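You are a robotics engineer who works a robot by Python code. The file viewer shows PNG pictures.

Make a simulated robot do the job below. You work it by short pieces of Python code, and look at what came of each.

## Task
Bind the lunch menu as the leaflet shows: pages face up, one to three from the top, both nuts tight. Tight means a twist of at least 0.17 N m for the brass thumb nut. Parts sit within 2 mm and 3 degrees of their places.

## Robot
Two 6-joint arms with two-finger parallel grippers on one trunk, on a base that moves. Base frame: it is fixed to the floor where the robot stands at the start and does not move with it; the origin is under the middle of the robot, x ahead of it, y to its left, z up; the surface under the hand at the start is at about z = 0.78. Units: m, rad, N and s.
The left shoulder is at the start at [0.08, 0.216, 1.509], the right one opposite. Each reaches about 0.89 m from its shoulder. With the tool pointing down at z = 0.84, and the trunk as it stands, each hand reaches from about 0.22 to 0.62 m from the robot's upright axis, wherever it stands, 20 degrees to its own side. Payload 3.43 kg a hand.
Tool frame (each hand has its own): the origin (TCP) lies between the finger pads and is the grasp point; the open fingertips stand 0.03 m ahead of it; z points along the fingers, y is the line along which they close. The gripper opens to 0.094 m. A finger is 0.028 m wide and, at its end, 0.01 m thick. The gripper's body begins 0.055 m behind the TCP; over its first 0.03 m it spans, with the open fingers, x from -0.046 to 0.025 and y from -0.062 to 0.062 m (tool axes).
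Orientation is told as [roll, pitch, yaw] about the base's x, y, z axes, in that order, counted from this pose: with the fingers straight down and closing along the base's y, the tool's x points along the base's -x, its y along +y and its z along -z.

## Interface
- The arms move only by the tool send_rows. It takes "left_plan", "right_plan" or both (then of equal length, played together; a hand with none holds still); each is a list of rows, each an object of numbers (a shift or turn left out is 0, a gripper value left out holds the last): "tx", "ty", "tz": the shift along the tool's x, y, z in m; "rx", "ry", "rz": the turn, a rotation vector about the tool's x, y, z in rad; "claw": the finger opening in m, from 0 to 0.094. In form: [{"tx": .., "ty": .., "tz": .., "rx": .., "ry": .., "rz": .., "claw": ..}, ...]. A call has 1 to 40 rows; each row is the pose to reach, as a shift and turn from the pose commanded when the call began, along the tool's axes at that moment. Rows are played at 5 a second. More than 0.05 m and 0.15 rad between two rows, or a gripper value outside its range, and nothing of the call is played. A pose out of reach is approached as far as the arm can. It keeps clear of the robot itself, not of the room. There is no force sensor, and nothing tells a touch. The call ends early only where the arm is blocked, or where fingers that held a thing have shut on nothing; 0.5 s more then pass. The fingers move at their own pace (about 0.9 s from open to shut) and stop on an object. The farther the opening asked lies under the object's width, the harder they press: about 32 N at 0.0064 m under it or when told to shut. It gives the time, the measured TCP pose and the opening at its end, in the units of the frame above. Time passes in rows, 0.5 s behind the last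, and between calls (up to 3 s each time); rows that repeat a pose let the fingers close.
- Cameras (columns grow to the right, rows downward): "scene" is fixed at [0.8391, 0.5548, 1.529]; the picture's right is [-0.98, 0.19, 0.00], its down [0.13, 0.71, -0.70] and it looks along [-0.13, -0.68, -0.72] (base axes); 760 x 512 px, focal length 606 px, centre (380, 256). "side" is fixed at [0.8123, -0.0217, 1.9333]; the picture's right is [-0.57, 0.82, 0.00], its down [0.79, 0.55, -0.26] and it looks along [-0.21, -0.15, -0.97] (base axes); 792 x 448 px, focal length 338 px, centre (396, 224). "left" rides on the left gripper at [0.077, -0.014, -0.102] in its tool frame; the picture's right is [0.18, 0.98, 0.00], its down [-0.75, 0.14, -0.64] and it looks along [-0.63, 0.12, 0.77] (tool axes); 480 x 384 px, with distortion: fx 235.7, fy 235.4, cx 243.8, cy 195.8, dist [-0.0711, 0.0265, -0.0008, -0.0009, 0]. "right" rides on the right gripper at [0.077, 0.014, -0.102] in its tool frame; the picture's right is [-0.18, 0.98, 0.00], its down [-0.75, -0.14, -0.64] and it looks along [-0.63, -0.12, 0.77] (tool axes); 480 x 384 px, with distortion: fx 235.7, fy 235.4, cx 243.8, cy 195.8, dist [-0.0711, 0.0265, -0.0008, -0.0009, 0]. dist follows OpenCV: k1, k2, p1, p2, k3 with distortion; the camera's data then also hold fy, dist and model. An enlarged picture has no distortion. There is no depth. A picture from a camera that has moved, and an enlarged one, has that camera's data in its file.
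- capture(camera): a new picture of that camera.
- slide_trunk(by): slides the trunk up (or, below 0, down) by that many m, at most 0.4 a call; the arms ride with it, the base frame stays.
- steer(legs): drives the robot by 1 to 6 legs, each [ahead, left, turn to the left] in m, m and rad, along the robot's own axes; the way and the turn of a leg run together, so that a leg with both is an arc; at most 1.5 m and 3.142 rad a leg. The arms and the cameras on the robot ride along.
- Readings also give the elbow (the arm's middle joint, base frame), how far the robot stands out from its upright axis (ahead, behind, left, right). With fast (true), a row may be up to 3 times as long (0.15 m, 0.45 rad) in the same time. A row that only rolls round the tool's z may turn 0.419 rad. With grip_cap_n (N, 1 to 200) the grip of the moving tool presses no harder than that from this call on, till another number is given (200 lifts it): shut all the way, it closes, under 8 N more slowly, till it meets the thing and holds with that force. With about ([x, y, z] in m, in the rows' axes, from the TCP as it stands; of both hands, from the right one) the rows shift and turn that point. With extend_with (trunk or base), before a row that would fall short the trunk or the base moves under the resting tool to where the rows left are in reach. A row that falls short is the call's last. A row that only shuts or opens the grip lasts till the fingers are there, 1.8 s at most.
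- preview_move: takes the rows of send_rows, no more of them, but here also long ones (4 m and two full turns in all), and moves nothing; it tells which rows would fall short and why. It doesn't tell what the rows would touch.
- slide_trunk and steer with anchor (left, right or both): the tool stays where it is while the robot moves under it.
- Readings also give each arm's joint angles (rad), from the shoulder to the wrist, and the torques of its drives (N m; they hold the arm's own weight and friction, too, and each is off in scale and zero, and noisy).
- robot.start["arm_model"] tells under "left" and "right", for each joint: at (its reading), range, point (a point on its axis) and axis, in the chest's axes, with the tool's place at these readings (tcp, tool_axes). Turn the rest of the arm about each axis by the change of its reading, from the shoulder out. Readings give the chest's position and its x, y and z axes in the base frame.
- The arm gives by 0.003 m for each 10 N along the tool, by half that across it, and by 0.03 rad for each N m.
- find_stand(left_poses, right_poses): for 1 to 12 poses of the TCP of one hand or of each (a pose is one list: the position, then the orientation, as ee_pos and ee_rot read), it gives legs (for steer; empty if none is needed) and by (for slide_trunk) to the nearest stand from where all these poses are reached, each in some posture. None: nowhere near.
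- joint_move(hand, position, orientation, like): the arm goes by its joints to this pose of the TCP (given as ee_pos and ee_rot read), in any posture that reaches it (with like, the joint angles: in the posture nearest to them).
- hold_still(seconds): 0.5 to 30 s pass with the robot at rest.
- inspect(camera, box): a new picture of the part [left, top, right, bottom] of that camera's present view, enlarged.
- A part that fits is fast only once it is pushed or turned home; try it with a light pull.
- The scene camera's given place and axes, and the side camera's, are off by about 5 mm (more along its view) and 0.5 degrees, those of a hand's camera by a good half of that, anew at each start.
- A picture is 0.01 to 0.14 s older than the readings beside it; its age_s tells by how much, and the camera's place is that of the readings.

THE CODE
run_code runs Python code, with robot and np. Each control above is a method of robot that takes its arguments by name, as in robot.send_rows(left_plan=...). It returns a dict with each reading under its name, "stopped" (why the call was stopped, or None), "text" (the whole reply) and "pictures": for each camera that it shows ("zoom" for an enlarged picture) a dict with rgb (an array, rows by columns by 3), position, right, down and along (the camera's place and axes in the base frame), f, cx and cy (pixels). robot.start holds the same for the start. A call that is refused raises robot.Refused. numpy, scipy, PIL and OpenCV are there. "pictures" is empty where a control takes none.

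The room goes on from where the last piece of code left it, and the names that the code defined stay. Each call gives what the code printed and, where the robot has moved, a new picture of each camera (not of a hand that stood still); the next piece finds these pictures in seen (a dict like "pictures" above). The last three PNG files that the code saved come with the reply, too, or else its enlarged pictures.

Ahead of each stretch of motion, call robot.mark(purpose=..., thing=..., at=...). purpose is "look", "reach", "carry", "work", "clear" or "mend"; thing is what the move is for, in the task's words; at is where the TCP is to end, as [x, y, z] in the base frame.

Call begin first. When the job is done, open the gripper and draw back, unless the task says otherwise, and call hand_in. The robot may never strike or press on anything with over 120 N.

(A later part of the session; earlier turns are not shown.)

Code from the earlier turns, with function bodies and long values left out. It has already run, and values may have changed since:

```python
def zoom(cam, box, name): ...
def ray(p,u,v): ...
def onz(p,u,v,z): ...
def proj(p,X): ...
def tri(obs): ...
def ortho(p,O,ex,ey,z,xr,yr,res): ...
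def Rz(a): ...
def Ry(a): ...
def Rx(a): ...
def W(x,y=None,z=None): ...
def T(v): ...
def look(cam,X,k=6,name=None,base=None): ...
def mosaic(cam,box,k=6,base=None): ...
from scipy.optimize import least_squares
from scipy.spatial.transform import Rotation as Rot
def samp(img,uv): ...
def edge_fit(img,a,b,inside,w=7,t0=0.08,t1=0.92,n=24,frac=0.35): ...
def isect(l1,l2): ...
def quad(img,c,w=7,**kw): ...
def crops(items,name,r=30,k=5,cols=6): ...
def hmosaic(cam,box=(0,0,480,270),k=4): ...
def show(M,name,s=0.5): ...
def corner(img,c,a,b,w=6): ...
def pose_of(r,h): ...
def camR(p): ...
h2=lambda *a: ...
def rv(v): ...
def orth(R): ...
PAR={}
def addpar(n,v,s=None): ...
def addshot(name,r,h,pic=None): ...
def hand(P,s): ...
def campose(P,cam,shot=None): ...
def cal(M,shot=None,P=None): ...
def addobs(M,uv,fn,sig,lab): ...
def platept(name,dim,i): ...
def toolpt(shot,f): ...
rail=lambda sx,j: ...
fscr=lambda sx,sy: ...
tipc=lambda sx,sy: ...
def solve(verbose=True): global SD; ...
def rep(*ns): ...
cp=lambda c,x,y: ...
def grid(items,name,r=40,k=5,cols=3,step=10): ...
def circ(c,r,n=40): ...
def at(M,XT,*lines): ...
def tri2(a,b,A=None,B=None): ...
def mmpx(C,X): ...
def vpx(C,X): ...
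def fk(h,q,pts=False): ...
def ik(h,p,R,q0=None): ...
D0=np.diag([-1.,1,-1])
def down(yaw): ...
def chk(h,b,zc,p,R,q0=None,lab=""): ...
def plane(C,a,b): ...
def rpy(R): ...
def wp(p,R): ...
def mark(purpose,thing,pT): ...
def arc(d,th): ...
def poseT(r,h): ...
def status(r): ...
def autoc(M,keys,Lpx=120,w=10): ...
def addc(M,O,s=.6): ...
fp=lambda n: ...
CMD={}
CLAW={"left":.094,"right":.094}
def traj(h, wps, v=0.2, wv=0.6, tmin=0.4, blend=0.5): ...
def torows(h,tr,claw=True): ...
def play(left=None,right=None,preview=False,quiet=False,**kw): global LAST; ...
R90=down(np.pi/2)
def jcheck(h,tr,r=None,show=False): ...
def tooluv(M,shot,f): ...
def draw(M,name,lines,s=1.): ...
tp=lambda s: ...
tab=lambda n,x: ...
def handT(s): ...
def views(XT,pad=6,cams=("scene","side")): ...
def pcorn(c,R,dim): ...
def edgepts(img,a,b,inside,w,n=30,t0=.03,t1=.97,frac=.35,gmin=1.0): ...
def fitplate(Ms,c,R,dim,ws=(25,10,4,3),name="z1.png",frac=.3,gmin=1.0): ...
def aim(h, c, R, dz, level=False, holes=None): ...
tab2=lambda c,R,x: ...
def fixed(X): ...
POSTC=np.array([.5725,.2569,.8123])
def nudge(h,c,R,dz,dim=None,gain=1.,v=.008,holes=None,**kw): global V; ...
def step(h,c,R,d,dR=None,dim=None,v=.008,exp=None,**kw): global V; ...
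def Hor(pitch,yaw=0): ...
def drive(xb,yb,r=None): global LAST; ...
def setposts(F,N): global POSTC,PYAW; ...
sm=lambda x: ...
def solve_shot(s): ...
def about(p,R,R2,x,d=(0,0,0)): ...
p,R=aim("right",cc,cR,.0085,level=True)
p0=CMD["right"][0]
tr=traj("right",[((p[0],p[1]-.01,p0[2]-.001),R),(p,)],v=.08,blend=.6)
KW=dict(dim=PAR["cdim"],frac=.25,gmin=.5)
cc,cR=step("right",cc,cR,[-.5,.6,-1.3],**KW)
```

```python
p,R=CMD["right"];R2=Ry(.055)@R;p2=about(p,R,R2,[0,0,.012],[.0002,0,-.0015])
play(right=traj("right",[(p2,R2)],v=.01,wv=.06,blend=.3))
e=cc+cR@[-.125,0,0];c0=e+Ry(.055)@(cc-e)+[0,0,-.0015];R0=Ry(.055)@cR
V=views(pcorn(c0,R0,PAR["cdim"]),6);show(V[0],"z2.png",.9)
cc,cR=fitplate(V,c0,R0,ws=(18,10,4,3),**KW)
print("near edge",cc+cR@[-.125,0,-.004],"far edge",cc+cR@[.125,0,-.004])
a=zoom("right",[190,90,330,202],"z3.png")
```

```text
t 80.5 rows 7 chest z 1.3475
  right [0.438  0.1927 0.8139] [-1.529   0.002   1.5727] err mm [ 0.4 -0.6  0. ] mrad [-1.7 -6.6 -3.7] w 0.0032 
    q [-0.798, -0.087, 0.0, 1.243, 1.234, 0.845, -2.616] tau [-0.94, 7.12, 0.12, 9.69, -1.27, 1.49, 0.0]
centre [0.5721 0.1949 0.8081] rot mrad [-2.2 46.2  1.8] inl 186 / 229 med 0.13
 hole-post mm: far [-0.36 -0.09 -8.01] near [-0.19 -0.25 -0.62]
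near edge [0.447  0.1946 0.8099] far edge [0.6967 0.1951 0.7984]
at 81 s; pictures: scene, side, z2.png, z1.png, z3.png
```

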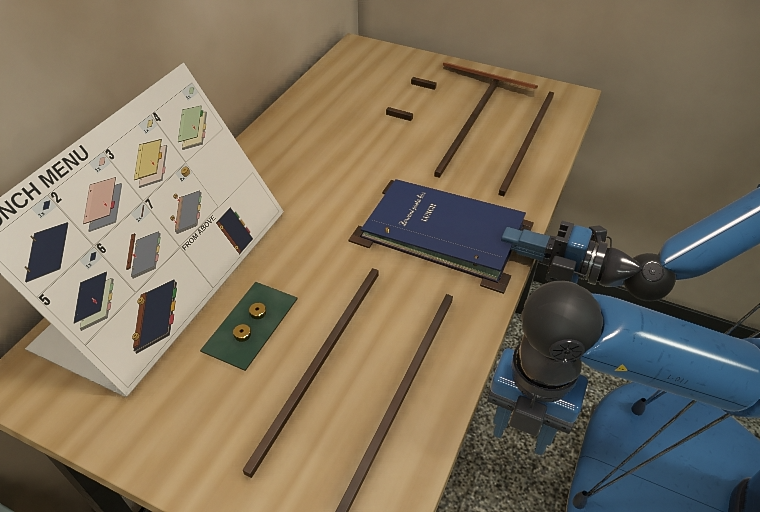

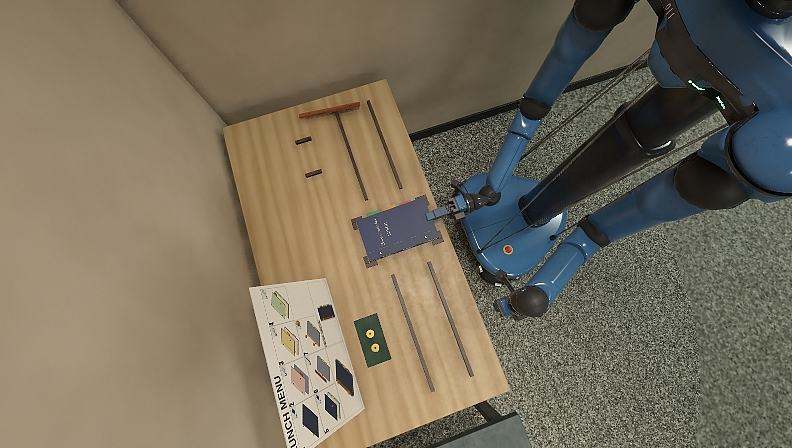

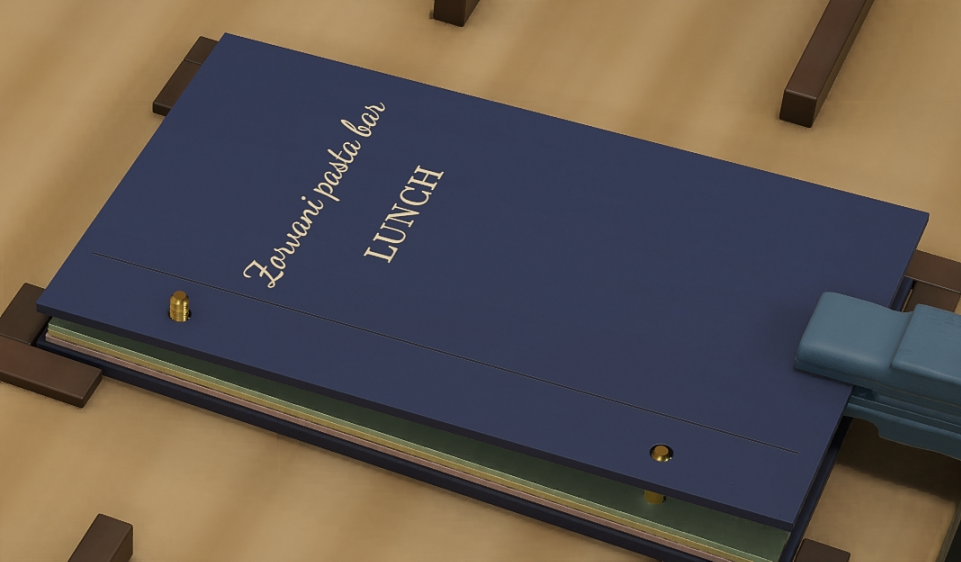

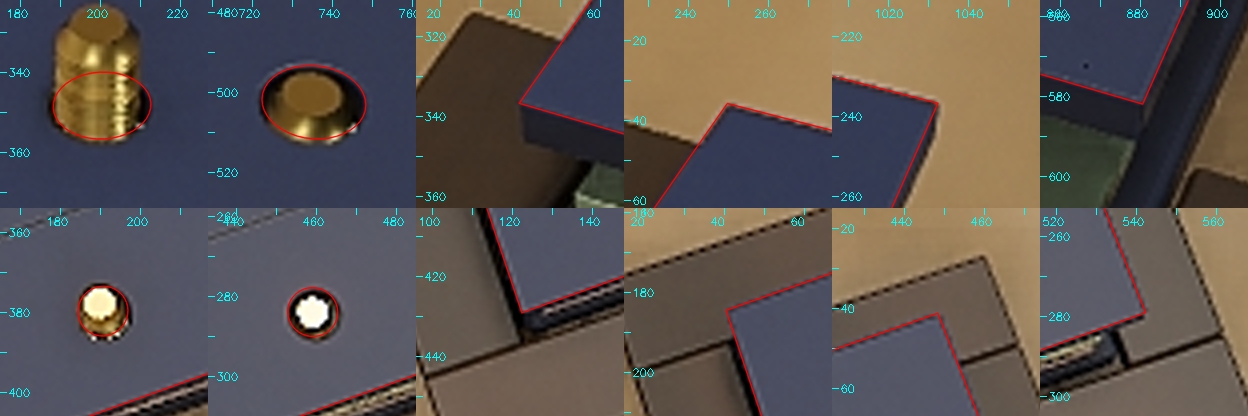

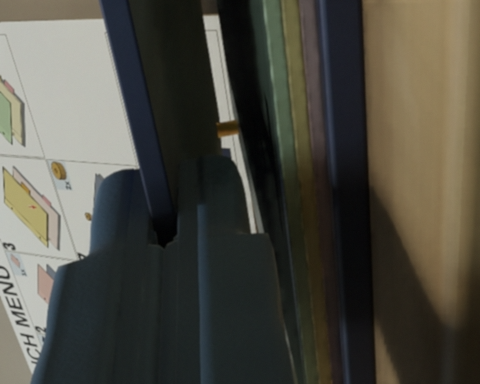

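```python
p,R=CMD["right"];p=p+[0,0,-.0012]
mark("clear","front cover",p+[-.032,0,0])
play(right=[(p,R,0.),(p,R,.0125)])
tr=traj("right",[(p+[-.032,0,0],)],v=.03,blend=.3)
if jcheck("right",tr): r15=play(right=tr)
c0=np.array([.572,.195,.7962])
V=views(pcorn(c0,np.eye(3),PAR["cdim"]),8);show(V[0],"z2.png",.9)
cc,cR=fitplate(V,c0,np.eye(3),ws=(6,4,3),**KW)
a=zoom("right",[170,10,370,170],"z3.png")
```

```text
t 81.4 rows 2 chest z 1.3475
  right [0.4368 0.1928 0.8131] [-1.525   0.003   1.5717] err mm [-0.8 -0.5  0.4] mrad [-2.7 -2.6 -4.7] w 0.0123 
    q [-0.796, -0.086, 0.0, 1.243, 1.239, 0.841, -2.62] tau [-0.43, 7.45, 0.08, 9.33, -1.21, 1.21, 0.0]
right min [-0.88  -0.151  1.256  1.246  0.84  -2.653] max [-0.798 -0.096  1.309  1.297  0.913 -2.626] err 0.0
t 83.2 rows 7 chest z 1.3475
  right [0.4051 0.194  0.8141] [-1.525   0.003   1.5717] err mm [-0.6  0.7  1.4] mrad [-2.7 -2.6 -4.7] w 0.0122 
    q [-0.885, -0.145, 0.0, 1.3, 1.292, 0.918, -2.649] tau [-0.9, 5.45, 0.47, 8.61, -1.04, 1.05, 0.02]
centre [0.5717 0.1943 0.7962] rot mrad [-0.3  0.7  3.2] inl 182 / 240 med 0.09
 hole-post mm: far [ -0.69  -0.59 -16.21] near [ -0.69  -0.98 -16.1 ]
at 83 s; pictures: scene, right, side, z2.png, z1.png, z3.png
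```

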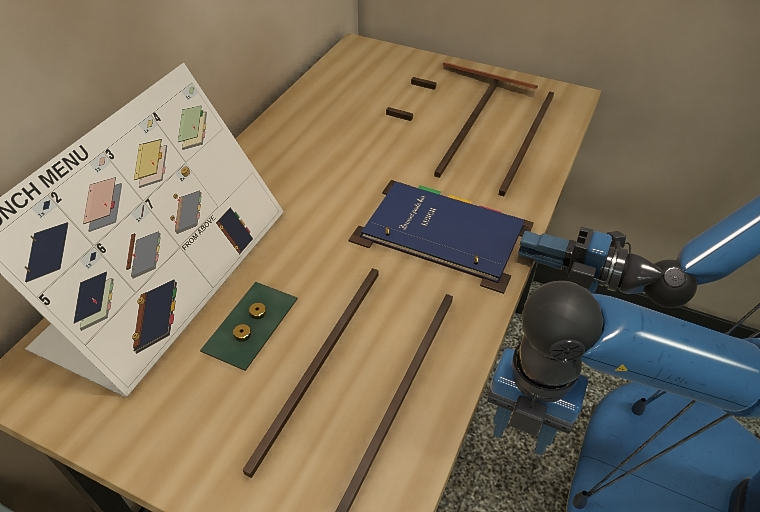

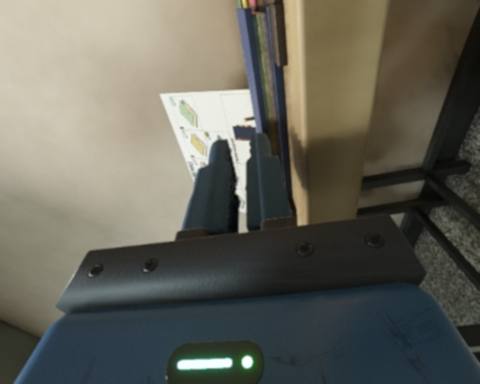

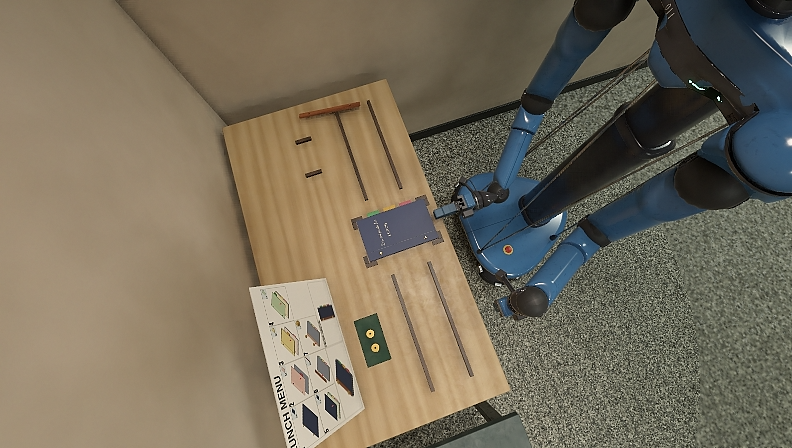

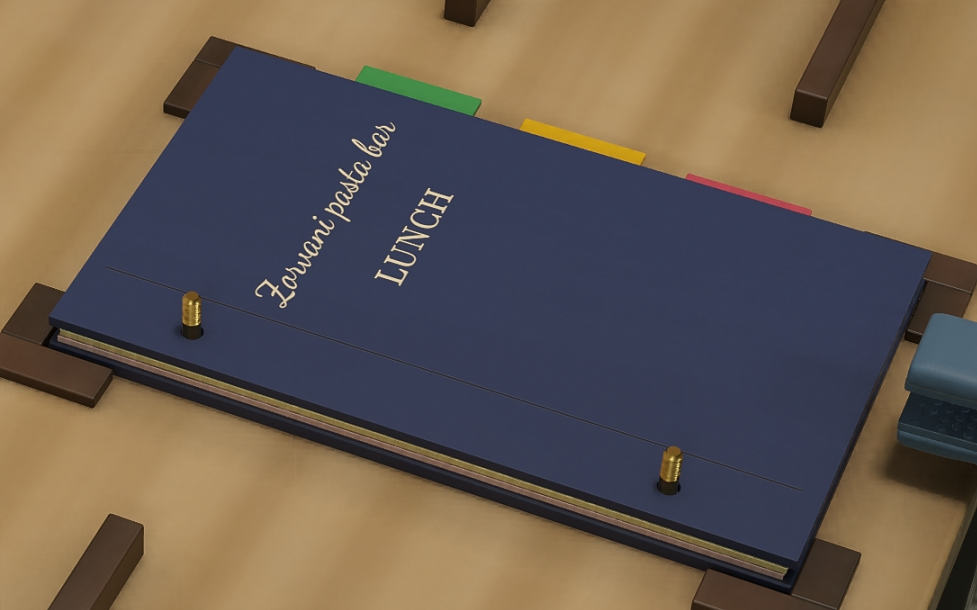

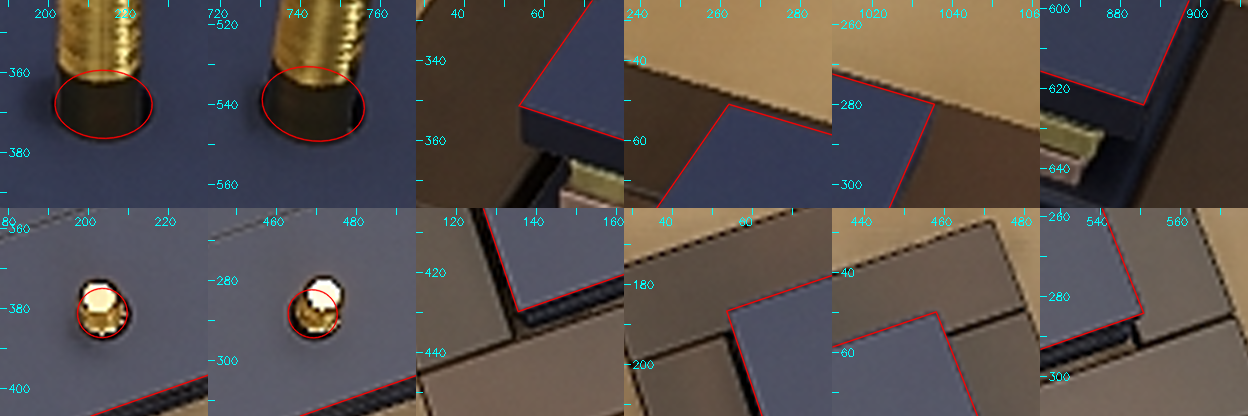

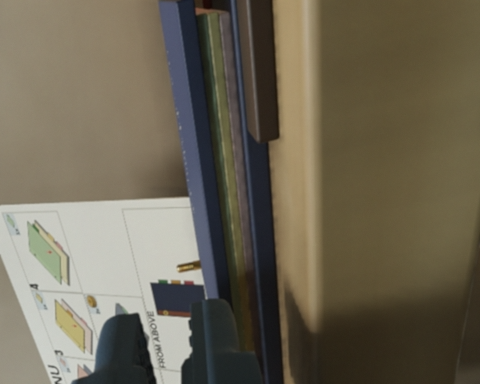

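```python
Vpost=V
VB=views([[.78,-.36,.78],[.53,-.30,.81],[.53,-.34,.78],[.78,-.32,.81]],6)
show(VB[0],"z1.png",1.8);show(VB[1],"z2.png",2.6)
a=zoom("side",[290,290,380,400],"z3.png")
```

```text
at 83 s; pictures: z1.png, z2.png, z3.png
```

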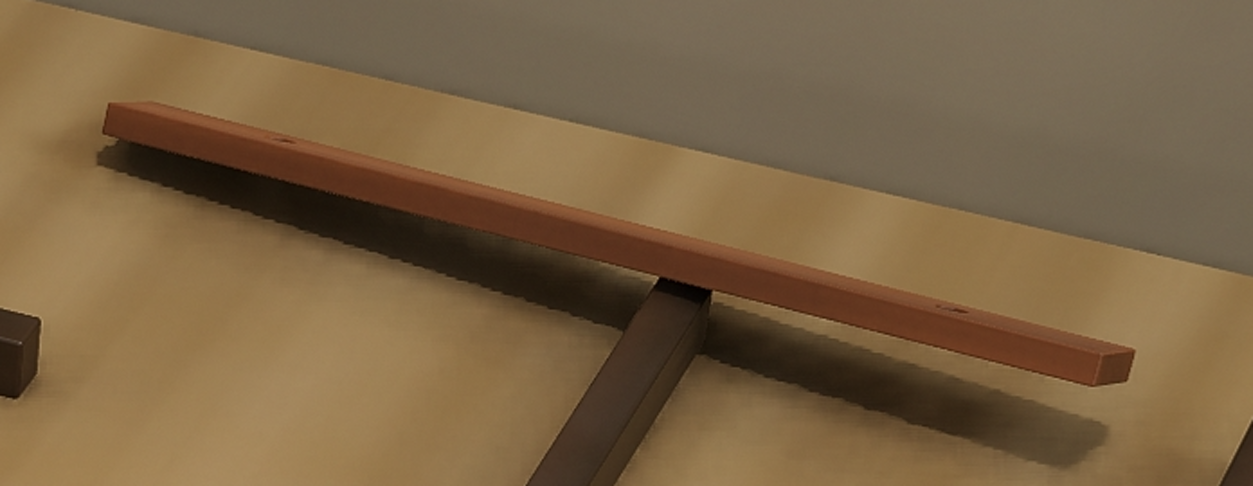

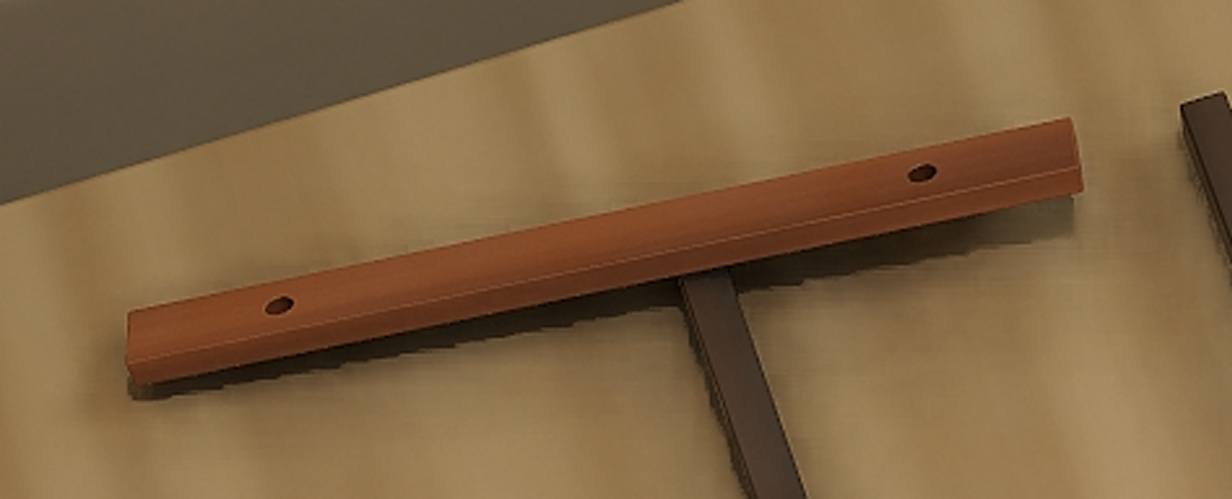

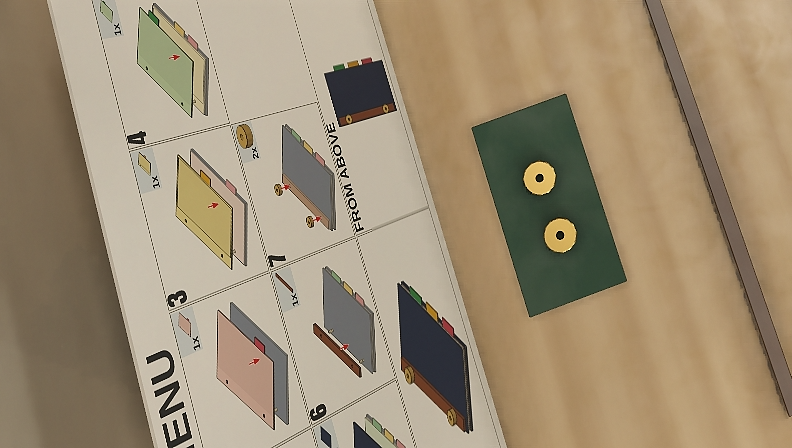

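```python
Cb=[cal(M) for M in VB]
bo=[(0,(108,103),(1,1,0)),(0,(103,134),(1,1,-1)),(0,(152,100),(1,-1,0)),(0,(1101,354),(-1,1,0)),(0,(1095,387),(-1,1,-1)),(0,(1135,349),(-1,-1,0)),(0,(1129,381),(-1,-1,-1)),
 (1,(127,363),(1,1,0)),(1,(128,311),(1,-1,0)),(1,(141,385),(1,1,-1)),(1,(1071,117),(-1,-1,0)),(1,(1080,167),(-1,1,0)),(1,(1083,192),(-1,1,-1))]
ho=[(0,(281,139),1),(0,(952,309),-1),(1,(279,305),1),(1,(922,173),-1)]
def f(x):
    c=x[:3];R=rv(x[3:6]);out=[]
    for k,uv,s in bo: out.append(proj(Cb[k],W(c+R@(np.array(s)*[x[6]/2,x[7]/2,x[8]])))[0]-np.array(uv)/[1.8,2.6][k])
    for k,uv,s in ho: out.append(proj(Cb[k],W(c+R@[x[9]+s*.08,x[10],0]))[0]-np.array(uv)/[1.8,2.6][k])
    return np.concatenate(out)
s=least_squares(f,[.655,-.32,.8,.4,0,-.1,.24,.02,.007,0,0],x_scale=1e-3);x=s.x
bc,bR,BD=x[:3],rv(x[3:6]),x[6:9];print(bc,Rot.from_matrix(bR).as_euler("xyz"),BD,x[9:],np.abs(s.fun).max());print(bR)
for sx in(1,-1):
    for sy in(1,-1): print(sx,sy,bc+bR@[sx*BD[0]/2,sy*BD[1]/2,-BD[2]])
```

```text
[ 0.6582 -0.3318  0.7974] [ 0.3933  0.0654 -0.1498] [0.2352 0.0217 0.0067] [ 0.0001 -0.0005] 1.4555930412952307
[[ 0.9867  0.1626  0.0025]
 [-0.1489  0.9096 -0.3879]
 [-0.0654  0.3824  0.9217]]
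1 1 [ 0.7759 -0.3368  0.7877]
1 -1 [ 0.7724 -0.3565  0.7794]
-1 1 [ 0.5439 -0.3018  0.8031]
-1 -1 [ 0.5403 -0.3215  0.7948]
at 83 s; pictures: none, as the robot has not moved
```

```python
c=T(r15["chest position"]);Rb=Rz(-.011);q0=np.array(r15["right_joint angles"])
tgt=np.array([.35,-.245,.865])
q1,e=ik("right",Rb.T@(tgt-c),Rb.T@down(-.15),None);print(q0,q1,e)
body=np.array([[a,b_,z] for a in(-.014,.014) for b_ in(-.021,.021) for z in(.03,0)]+[[a,b_,z] for a in(-.046,.025) for b_ in(-.052,.052) for z in(-.055,-.1)]+[[.095,.014,-.09]])
def jpath(h,qs):
    for q in qs:
        t,R,P=fk(h,q,True);t=Rb@t+c;R=Rb@R;K=t+body@R.T;m=(K[:,0]>.395)&(K[:,1]>-.41)
        print(t,"z axis",R[:,2].round(2),"max x",K[:,0].max().round(3),"lowest over table",K[m,2].min().round(3) if m.any() else None,"elbow",(Rb@P[3]+c).round(2))
jpath("right",[q0+(q1-q0)*s for s in np.linspace(0,1,15)])
```

```text
[-0.885 -0.145  0.     1.3    1.292  0.918 -2.649] [ 0.6367  0.1355  0.      1.7921 -0.0001 -1.928  -0.4977] 5.68328136469309e-15
[0.4058 0.194  0.8124] z axis [ 1.    0.   -0.04] max x 0.437 lowest over table 0.79 elbow [ 0.02 -0.02  0.98]
[0.4366 0.207  0.8278] z axis [ 0.99  0.11 -0.04] max x 0.469 lowest over table 0.804 elbow [ 0.03 -0.01  0.98]
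[0.4649 0.2126 0.8417] z axis [ 0.98  0.2  -0.05] max x 0.499 lowest over table 0.788 elbow [ 0.03 -0.01  0.98]
[0.4902 0.2105 0.8525] z axis [ 0.96  0.28 -0.08] max x 0.526 lowest over table 0.8 elbow [ 0.04 -0.    0.98]
[0.5124 0.1998 0.8591] z axis [ 0.93  0.34 -0.13] max x 0.549 lowest over table 0.809 elbow [ 0.05 -0.    0.98]
[0.5308 0.1801 0.8613] z axis [ 0.9   0.39 -0.2 ] max x 0.569 lowest over table 0.816 elbow [0.05 0.   0.98]
[0.5446 0.1512 0.8594] z axis [ 0.87  0.4  -0.3 ] max x 0.583 lowest over table 0.822 elbow [0.06 0.   0.98]
[0.5527 0.113  0.8545] z axis [ 0.83  0.39 -0.41] max x 0.59 lowest over table 0.819 elbow [ 0.07 -0.    0.99]
[0.5534 0.0664 0.8478] z axis [ 0.77  0.35 -0.53] max x 0.591 lowest over table 0.811 elbow [ 0.08 -0.01  0.99]
[0.5451 0.0131 0.8413] z axis [ 0.7   0.28 -0.66] max x 0.584 lowest over table 0.804 elbow [ 0.08 -0.01  0.99]
[ 0.5265 -0.0445  0.8367] z axis [ 0.61  0.2  -0.77] max x 0.565 lowest over table 0.799 elbow [ 0.09 -0.02  0.99]
[ 0.4969 -0.103   0.8356] z axis [ 0.48  0.12 -0.87] max x 0.532 lowest over table 0.799 elbow [ 0.1  -0.03  0.99]
[ 0.4564 -0.1585  0.8395] z axis [ 0.34  0.05 -0.94] max x 0.497 lowest over table 0.805 elbow [ 0.1  -0.04  0.99]
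[ 0.4065 -0.207   0.8492] z axis [ 0.17  0.   -0.99] max x 0.449 lowest over table 0.817 elbow [ 0.1  -0.05  0.99]
[ 0.35  -0.245  0.865] z axis [ 0. -0. -1.] max x 0.403 lowest over table 0.92 elbow [ 0.1  -0.06  0.99]
at 83 s; pictures: none, as the robot has not moved
```

```python
p0,R0=CMD["right"];sh=c+Rb@np.array([.0796,-.2155,0]);tr=[];N=23
azf=np.arctan2(tgt[1]-sh[1],tgt[0]-sh[0]);rollf=Rot.from_matrix(Hor(np.pi/2,azf).T@down(-.15)).as_rotvec();r0_=Rot.from_matrix(Hor(.05).T@R0).as_rotvec()
for i in range(1,N+1):
    s=i/N;p=p0+(tgt-p0)*np.array([sm(s/.8),sm(s),sm(s)])
    a=sm((s-.18)/.82);az=np.arctan2(p[1]-sh[1],p[0]-sh[0])
    R=Hor(.05+(np.pi/2-.05)*a,az*sm((s-.15)/.22))@rv(rollf*sm((s-.3)/.7)+r0_*(1-sm(s/.3)))
    tr.append((p,R,.0125 if s<.4 else .033))
jcheck("right",tr,show=True);pv=robot.preview_move(right_plan=torows("right",tr))["text"];print(pv)
print(max(np.linalg.norm(Rot.from_matrix(a[1].T@b[1]).as_rotvec()) for a,b in zip(tr,tr[1:])))
for p,R,_ in tr:
    K=p+body@R.T;m=K[:,0]>.395;print(K[m,2].min().round(3) if m.any() else None,end=" ")
```

```text
[0.4052 0.1909 0.8129] [-0.88 -0.16  1.32  1.29  0.91 -2.65] 0.0 [ 0.02 -0.02  0.98]
[0.4038 0.1839 0.8138] [-0.86 -0.17  1.34  1.29  0.9  -2.65] 0.0 [ 0.02 -0.03  0.98]
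[0.4017 0.1729 0.8151] [-0.84 -0.2   1.36  1.28  0.88 -2.65] 0.0 [ 0.01 -0.03  0.99]
[0.3989 0.1581 0.8169] [-0.8  -0.24  1.4   1.24  0.83 -2.63] 0.0 [-0.   -0.04  0.99]
[0.3956 0.1402 0.819 ] [-0.69 -0.31  1.47  1.12  0.68 -2.54] 0.0 [-0.02 -0.05  0.99]
[0.3918 0.1194 0.8215] [-0.53 -0.38  1.55  0.9   0.46 -2.38] 0.0 [-0.05 -0.06  1.  ]
[0.3876 0.0962 0.8242] [-0.36 -0.43  1.63  0.54  0.26 -2.08] 0.0 [-0.08 -0.05  1.  ]
[0.3833 0.0711 0.8272] [-0.23 -0.47  1.72  0.12  0.11 -1.67] 0.0 [-0.09 -0.04  1.01]
[0.3787 0.0445 0.8304] [-0.15 -0.51  1.8   0.02 -0.03 -1.54] 0.0 [-0.11 -0.03  1.01]
[0.3742 0.0168 0.8337] [-0.07 -0.53  1.89  0.01 -0.19 -1.47] 0.0 [-0.12 -0.02  1.02]
[ 0.3698 -0.0116  0.8371] [ 0.01 -0.54  1.97  0.   -0.37 -1.4 ] 0.0 [-0.12 -0.    1.02]
[ 0.3655 -0.0401  0.8405] [ 0.1  -0.52  2.04  0.   -0.56 -1.32] 0.0 [-0.11  0.01  1.02]
[ 0.3616 -0.0685  0.8439] [ 0.18 -0.49  2.09  0.   -0.77 -1.23] 0.0 [-0.1   0.02  1.01]
[ 0.358  -0.0962  0.8472] [ 0.27 -0.43  2.12  0.   -0.98 -1.13] 0.0 [-0.08  0.03  1.  ]
[ 0.355  -0.1228  0.8504] [ 0.34 -0.36  2.12  0.   -1.18 -1.03] 0.0 [-0.05  0.03  1.  ]
[ 0.3526 -0.1479  0.8534] [ 0.41 -0.27  2.11  0.   -1.36 -0.93] 0.0 [-0.02  0.02  0.99]
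[ 0.3509 -0.1711  0.8562] [ 0.48 -0.18  2.07  0.   -1.52 -0.84] 0.0 [0.01 0.01 0.98]
[ 0.3501 -0.1919  0.8587] [ 0.53 -0.1   2.02  0.   -1.65 -0.75] 0.0 [ 0.04 -0.01  0.98]
[ 0.35   -0.2098  0.8608] [ 0.57 -0.02  1.95  0.   -1.76 -0.67] 0.0 [ 0.06 -0.02  0.98]
[ 0.35   -0.2246  0.8626] [ 0.6   0.04  1.89  0.   -1.83 -0.6 ] 0.0 [ 0.08 -0.04  0.99]
[ 0.35   -0.2356  0.8639] [ 0.62  0.09  1.84 -0.   -1.89 -0.55] 0.0 [ 0.09 -0.05  0.99]
[ 0.35   -0.2426  0.8647] [ 0.64  0.12  1.81 -0.   -1.92 -0.51] 0.0 [ 0.1  -0.05  0.99]
[ 0.35  -0.245  0.865] [ 0.64  0.13  1.79 -0.   -1.93 -0.5 ] 0.0 [ 0.1  -0.06  0.99]
right min [-0.876 -0.537  1.316 -0.    -1.928 -2.653] max [ 0.642  0.134  2.123  1.295  0.909 -0.499] err 0.0
right hand would fall short: row 9 (row 9: the arm can't take that pose from this posture; short by 0.006 m and 0.035 rad; another posture of the arm reaches the last pose; with extend_with the robot looks for a place from which the rows are in reach)
0.20621492999633698
0.791 0.791 0.793 0.794 0.796 0.798 0.799 0.8 0.801 0.84 0.839 0.837 0.842 0.841 None None None None None None 0.919 0.92 0.92
at 83 s; pictures: scene, side
```

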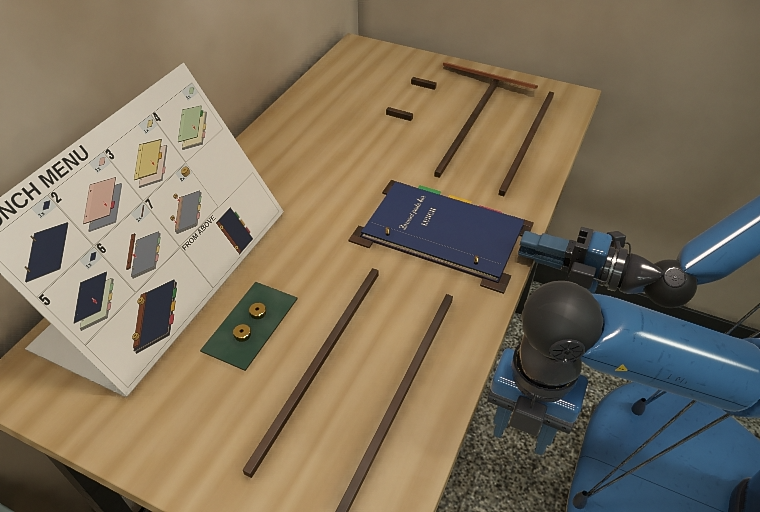

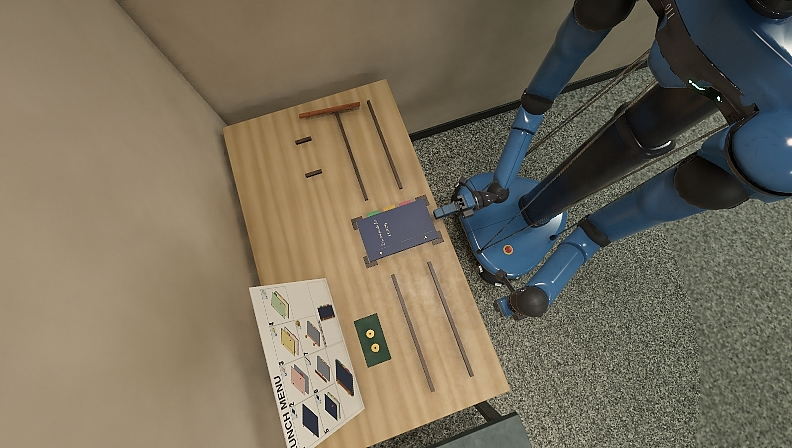

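```python
tr=[];N=28
for i in range(1,N+1):
    s=i/N;u=sm(s**.72);p=p0+(tgt-p0)*np.array([sm(s),u,sm(s)])
    a=sm((s-.33)/.67);az=np.arctan2(p[1]-sh[1],p[0]-sh[0])
    R=Hor(.05+(np.pi/2-.05)*a,az*sm((s-.25)/.18))@rv(rollf*sm((s-.4)/.6)+r0_*(1-sm(s/.3)))
    tr.append((p,R,.0125 if s<.55 else .033))
ok=jcheck("right",tr);pv=robot.preview_move(right_plan=torows("right",tr))["text"];print(pv)
mx=max(np.linalg.norm(Rot.from_matrix(a[1].T@b[1]).as_rotvec()) for a,b in zip(tr,tr[1:]));print(mx)
lo=[]
for p,R,_ in tr:
    K=p+body@R.T;m=K[:,0]>.395;lo.append(K[m,2].min().round(3) if m.any() else 1)
print(min(lo))
if ok and mx<.15 and "every row" in pv and min(lo)>.788:
    mark("reach","clamp bar",(.634,-.337,.821))
    r16=play(right=tr)
```

```text
right min [-0.855 -0.498  1.329 -0.07  -1.928 -2.644] max [ 0.642  0.134  2.06   1.281  0.891 -0.499] err 0.0
right hand would fall short: row 16, 17, 18, 19, 20, 21, 22 (row 16: the arm would meet the robot's body; short by 0.007 m and 0.052 rad; another posture of the arm reaches the last pose; with extend_with the robot looks for a place from which the rows are in reach)
0.17379347349534313
0.79
at 83 s; pictures: scene, side
```

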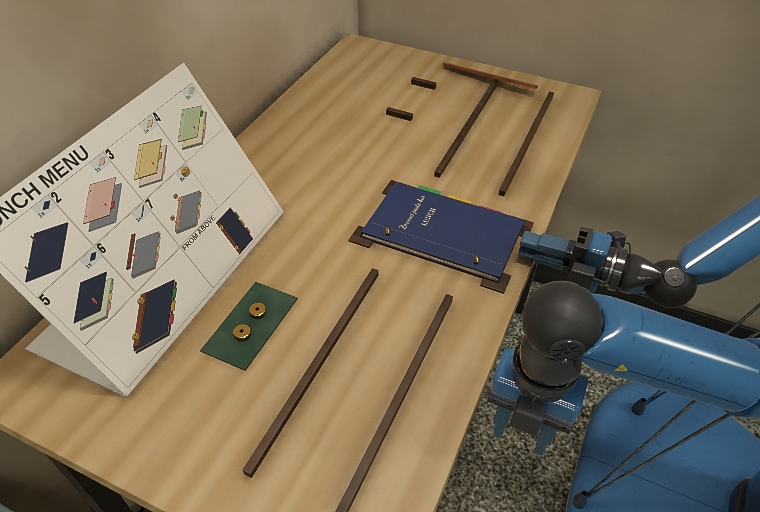

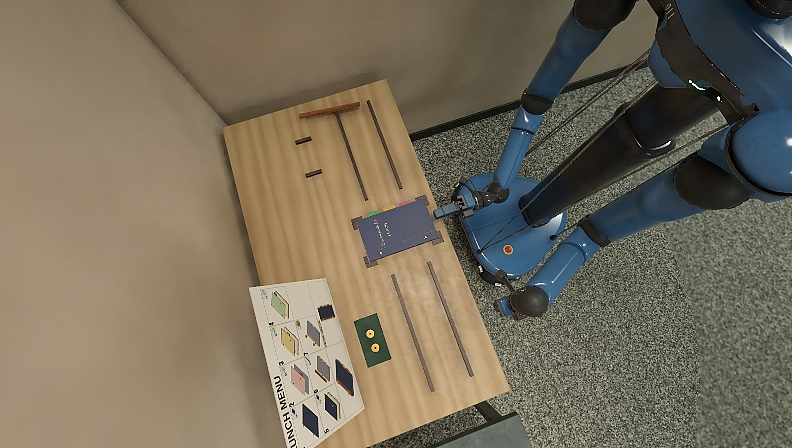

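```python
def mk(s0,N):
    tr=[]
    for i in range(1,N+1):
        s=i/N;p=p0+(tgt-p0)*np.array([sm((s-.3)/.7),sm(s),sm(s/.85)])
        a=sm((s-s0)/(1-s0));az=np.arctan2(p[1]-sh[1],p[0]-sh[0])
        R=Hor(.05+(np.pi/2-.05)*a,az*sm((s-.15)/.27))@rv(rollf*sm((s-.4)/.6)+r0_*(1-sm(s/.3)))
        tr.append((p,R,.0125 if s<.55 else .033))
    return tr
for s0 in(.32,.35,.29):
    tr=mk(s0,27)
    ok=jcheck("right",tr);pv=robot.preview_move(right_plan=torows("right",tr))["text"];print(pv)
    mx=max(np.linalg.norm(Rot.from_matrix(a[1].T@b[1]).as_rotvec()) for a,b in zip(tr,tr[1:]));lo=[];xm=0
    for p,R,_ in tr:
        K=p+body@R.T;m=K[:,0]>.395;lo.append(K[m,2].min().round(3) if m.any() else 1);xm=max(xm,K[K[:,2]<.81,0].max(initial=0))
    print(s0,mx,min(lo),xm)
    if ok and mx<.148 and "every row" in pv and min(lo)>.788 and xm<.442:
        mark("reach","clamp bar",(.634,-.337,.821))
        r16=play(right=tr);break
```

```text
right min [-0.876 -0.493  1.314 -0.009 -1.928 -2.653] max [ 0.642  0.134  2.098  1.295  0.909 -0.499] err 0.0
every row is in reach
0.32 0.193048641267417 0.791 0.43641775349330586
right min [-0.876 -0.495  1.314 -0.022 -1.928 -2.653] max [ 0.642  0.134  2.098  1.295  0.909 -0.499] err 0.0
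right hand would fall short: row 14 (row 14: the arm can't take that pose from this posture; short by 0.016 m and 0.087 rad; another posture of the arm reaches the last pose; with extend_with the robot looks for a place from which the rows are in reach)
0.35 0.19620600758032422 0.791 0.43641775349330586
right min [-0.876 -0.489  1.314 -0.031 -1.928 -2.653] max [ 0.642  0.134  2.099  1.295  0.909 -0.499] err 0.0
every row is in reach
0.29 0.19003234629230661 0.791 0.4364098348887183
at 83 s; pictures: scene, side
```

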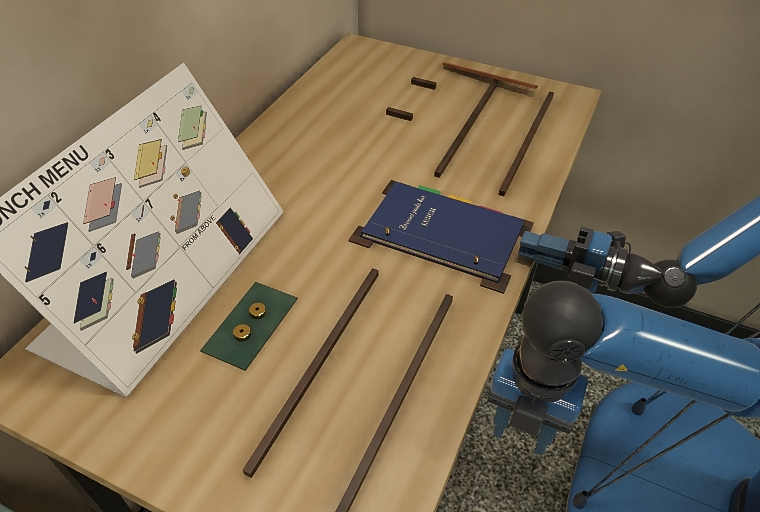

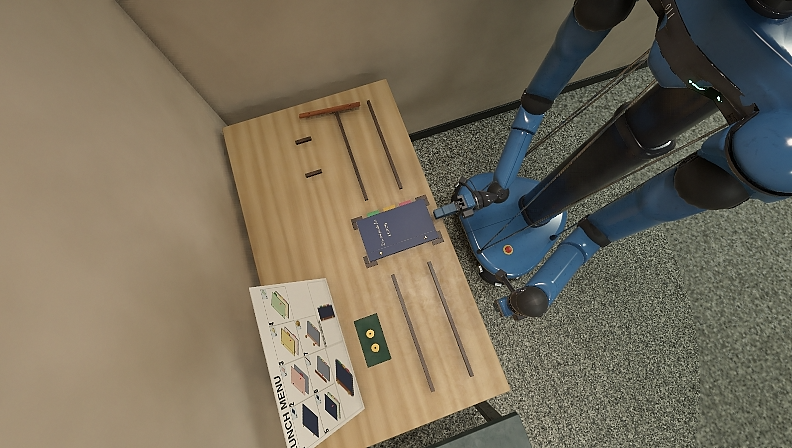

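```python
def resample(h,fine,dp=.035,da=.135):
    fine=[(*CMD[h],CLAW[h])]+fine
    L=np.r_[0,np.cumsum([max(np.linalg.norm(a[0]-b[0])/dp,np.linalg.norm(Rot.from_matrix(a[1].T@b[1]).as_rotvec())/da) for a,b in zip(fine,fine[1:])])]
    n=int(np.ceil(L[-1]+3));out=[]
    for i in range(1,n+1):
        l=np.clip(i*(L[-1]+3)/n-np.linspace(0,3,31),0,L[-1]).mean();out.append(fine[min(np.searchsorted(L,l-1e-9),len(fine)-1)])
    out[-1]=fine[-1];return out
for s0 in(.29,.27,.31):
    tr=resample("right",mk(s0,2000))
    pv=robot.preview_move(right_plan=torows("right",tr))["text"];print(len(tr),pv)
    if "every row" in pv:
        mark("reach","clamp bar",(.634,-.337,.821))
        r16=play(right=tr);break
```

```text
24 every row is in reach
t 88.5 rows 24 chest z 1.3475
  right [ 0.3476 -0.2442  0.8675] [ 0.     -0.005  -0.1563] err mm [-2.4  0.8  2.5] mrad [-0.8 -4.9 -6.3] w 0.0333 
    q [0.637, 0.127, 0.0, 1.805, 0.003, -1.927, -0.492] tau [-0.24, 10.07, 0.34, 9.0, -0.04, 0.19, -0.1]
at 89 s; pictures: scene, right, side
```

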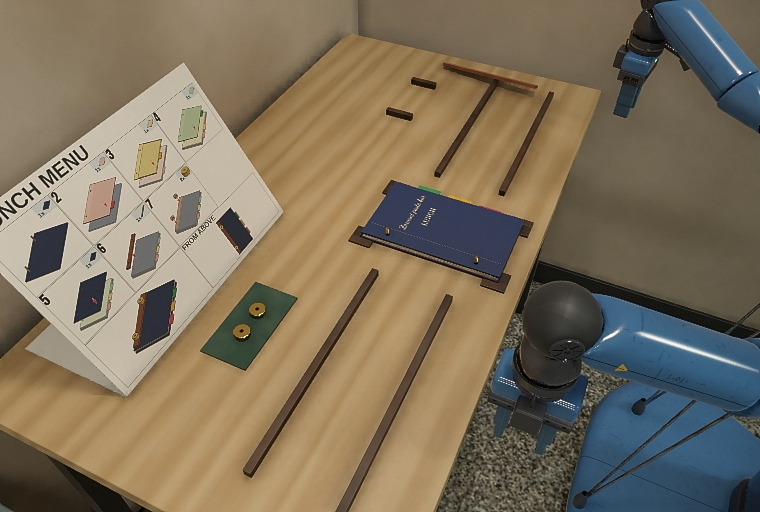

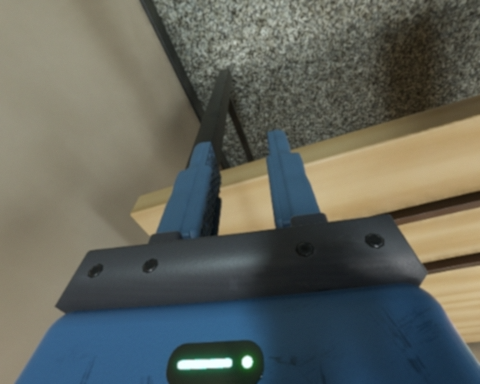

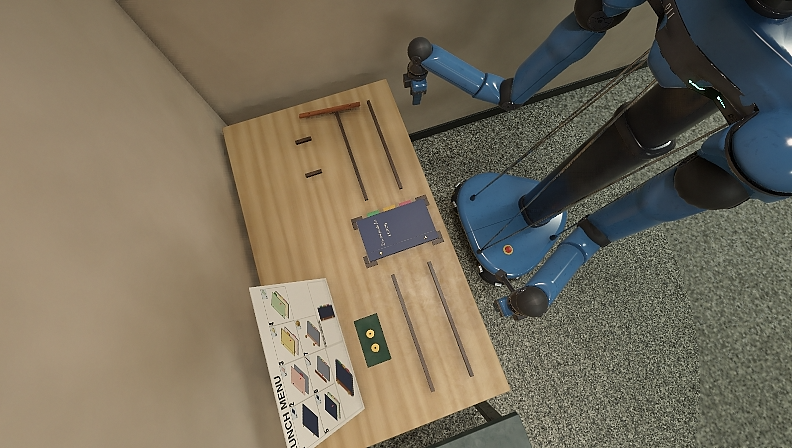

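```python
grid([at(M,PAR[n],circ(PAR[n],.002)) for M in Vpost for n in("postF","postN")],"z3.png",r=20,k=8,cols=4)
pw=dict(seen["right"]);pw["cam"]="right";addshot("R5",r16,"right",pw);pw["shot"]="R5";Cw=cal(pw)
print("wall foot",[T(onz(Cw,*uv,0)) for uv in[(153,0),(203,108)]],"skirting top",[T(onz(Cw,*uv,.08)) for uv in[(139,0),(198,118)]])
pre={h:poseT(r16,h) for h in CMD};old=dict(CMD)
r17=drive(.212,.16)
dh=np.mean([Rot.from_matrix(poseT(r17,h)[1]@pre[h][1].T).as_rotvec()[2] for h in CMD]);print(dh)
dp=np.mean([poseT(r17,h)[0]-Rz(dh)@pre[h][0] for h in CMD],0);dp[2]=0
for h in CMD: CMD[h]=(Rz(dh)@old[h][0]+dp,Rz(dh)@old[h][1]);t,Rm=poseT(r17,h);print(h,((t-CMD[h][0])*1000).round(1),(Rot.from_matrix(Rm@CMD[h][1].T).as_rotvec()*1000).round(1))
```

```text
wall foot [array([ 0.1666, -0.4918,  0.    ]), array([ 0.5439, -0.4929,  0.    ])] skirting top [array([ 0.1611, -0.5082,  0.08  ]), array([ 0.5506, -0.5054,  0.08  ])]
t 91.7 stopped None base [0.2133 0.1592] -0.0023 chest [0.2151 0.1573 1.3494]
  left [0.5947 0.495  0.8616] [ 0.005  -0.003   1.5727] w 0.0409 q [0.382, -0.061, 0.0, 2.004, -0.005, -1.946, 1.192] tau [0.06, 5.93, -0.36, 9.32, -0.14, -0.15, 0.11]
  right [ 0.6104 -0.2926  0.8647] [ 0.001  -0.006  -0.1463] w 0.0333 q [0.637, 0.127, 0.0, 1.803, 0.003, -1.925, -0.494] tau [-0.79, 10.19, 0.06, 9.16, 0.02, 0.04, -0.04]
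left cmd [0.5985 0.4926 0.862 ] err [-3.8  2.4 -0.4] [ 3.   5.  -0.1]
right cmd [ 0.6112 -0.2949  0.865 ] err [-0.8  2.3 -0.3] [ 0.1 -6.1 -1.3]
0.009504498399429073
left [-1.7  1.5 -0.4] [ 3.   5.  -4.6]
right [-2.3  1.3 -0.3] [ 0.1 -6.1 -5.8]
at 92 s; pictures: scene, right, left, side, z3.png
```

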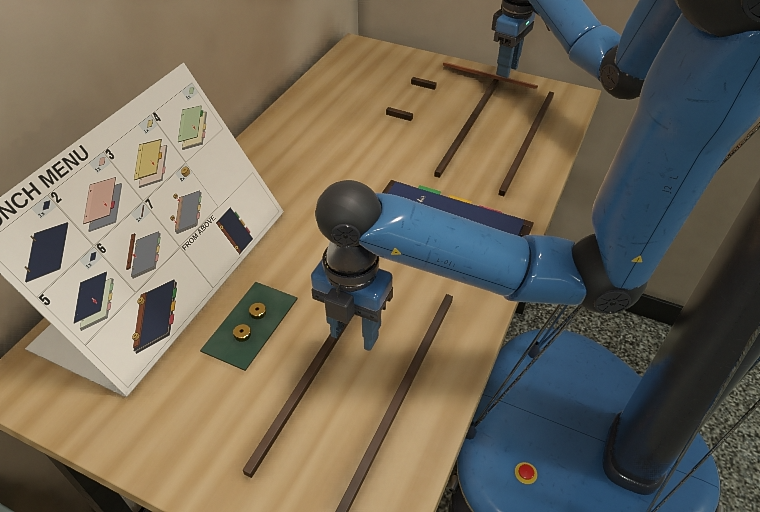

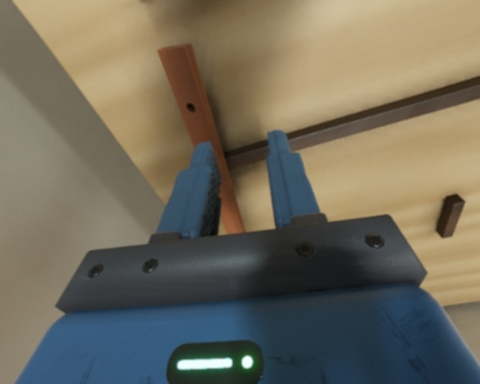

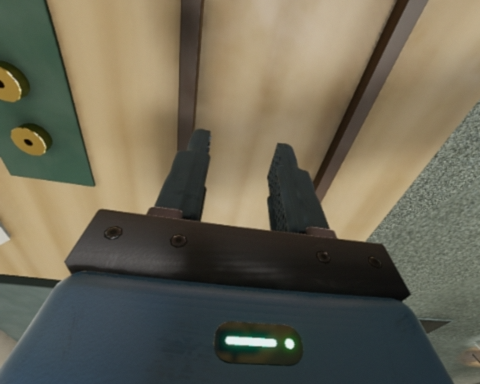

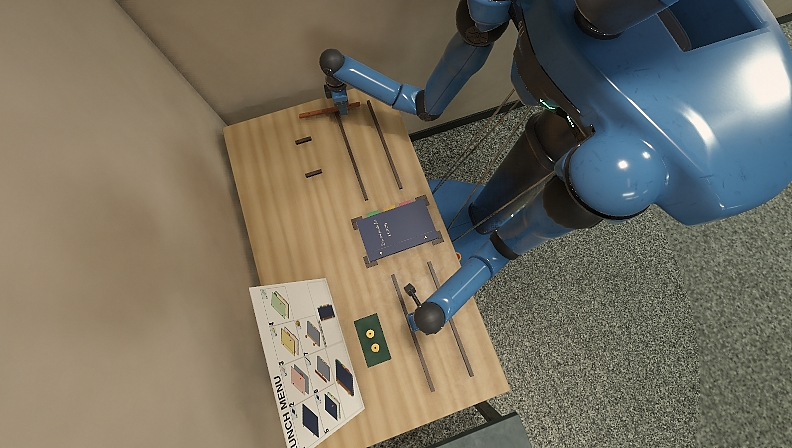

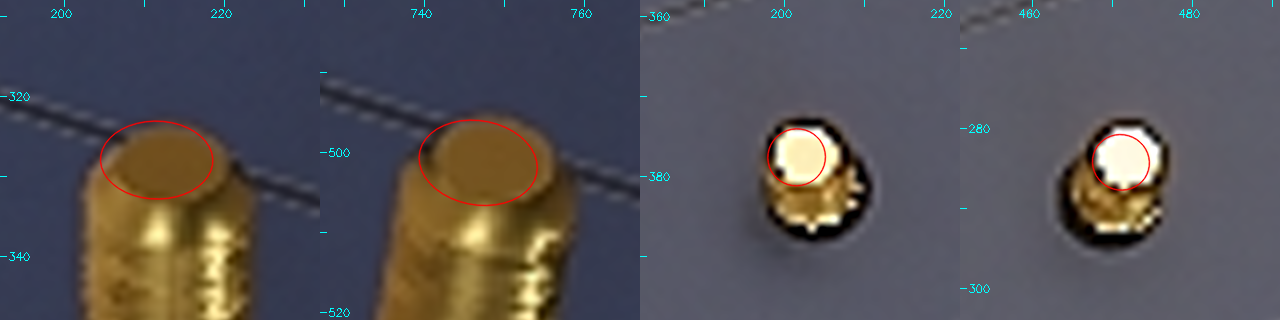

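```python
setposts(tri2((212.8,328.2),(202.4,377.5),*Vpost)[0],tri2((748.1,500.8),(471.8,283.6),*Vpost)[0])
Rg=bR@D0;GOFF=-.025
pg=bc+bR@[GOFF,0,.03-.0058];ph=pg+bR[:,2]*.013
print(pg,"wrist",ph+bR[:,2]*.215)
trr=traj("right",[(pg+bR[:,2]*.025+[.002,0,0],Rg),(ph+[.002,-.001,0],)],v=.06,wv=.35)
NUT=[np.array([.7669,.4888,.7935]),np.array([.7647,.5346,.7935])]
trl=traj("left",[((NUT[0][0],NUT[0][1],.848),R90),((NUT[0][0],NUT[0][1],.833),)],v=.13)
if jcheck("right",trr) and jcheck("left",trl):
    mark("reach","clamp bar",pg)
    r18=play(left=trl,right=trr)
    MR6=hmosaic("right",(120,0,360,240));addshot("R6",r18,"right",MR6);MR6["shot"]="R6"
    def barlines(c,R):
        K=pcorn(c,R,BD[:2]);return [W(K[[0,1,2,3,0]])]+[W(c+R@[s*.08,0,0]+circ([0,0,0],.0036)@R.T) for s in(1,-1)]
    draw(MR6,"z1.png",tp("R6")+barlines(bc,bR),1.)
    s6=look("scene",W(pg));draw(s6,"z2.png",tp("R6")+barlines(bc,bR),1.6)
```

```text
posts [0.6518 0.2567 0.8125] [0.4918 0.2563 0.8126] [0.5718 0.2565 0.8123] 0.002469506765462892
[ 0.6335 -0.3374  0.8213] wrist [ 0.6341 -0.4259  1.0315]
right min [ 0.642  0.142  1.237  0.011 -1.971 -0.59 ] max [ 0.816  0.417  1.775  0.286 -1.926 -0.499] err 0.0
left min [ 0.243 -0.047  1.354 -0.    -1.942  1.202] max [ 0.377  0.372  1.989 -0.    -1.726  1.329] err 0.0
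t 94.2 rows 10 chest z 1.3497
  left [0.7645 0.4906 0.8284] [ 0.005  -0.003   1.5657] err mm [-2.4  1.8 -4.6] mrad [ 3.   5.  -5.1] w 0.0409 
    q [0.243, 0.372, 0.0, 1.346, -0.005, -1.723, 1.325] tau [-0.11, 13.38, -0.93, 9.48, -0.19, -0.09, 0.07]
  right [ 0.6333 -0.3413  0.8341] [ 0.39    0.062  -0.1563] err mm [-2.3  2.1  0.8] mrad [-3.8 -2.9 -6.3] w 0.0333 
    q [0.819, 0.41, 0.0, 1.255, 0.288, -1.943, -0.583] tau [-0.66, 14.04, 0.1, 9.7, 0.36, -0.39, -0.01]
at 94 s; pictures: scene, right, left, side, z1.png, z2.png
```

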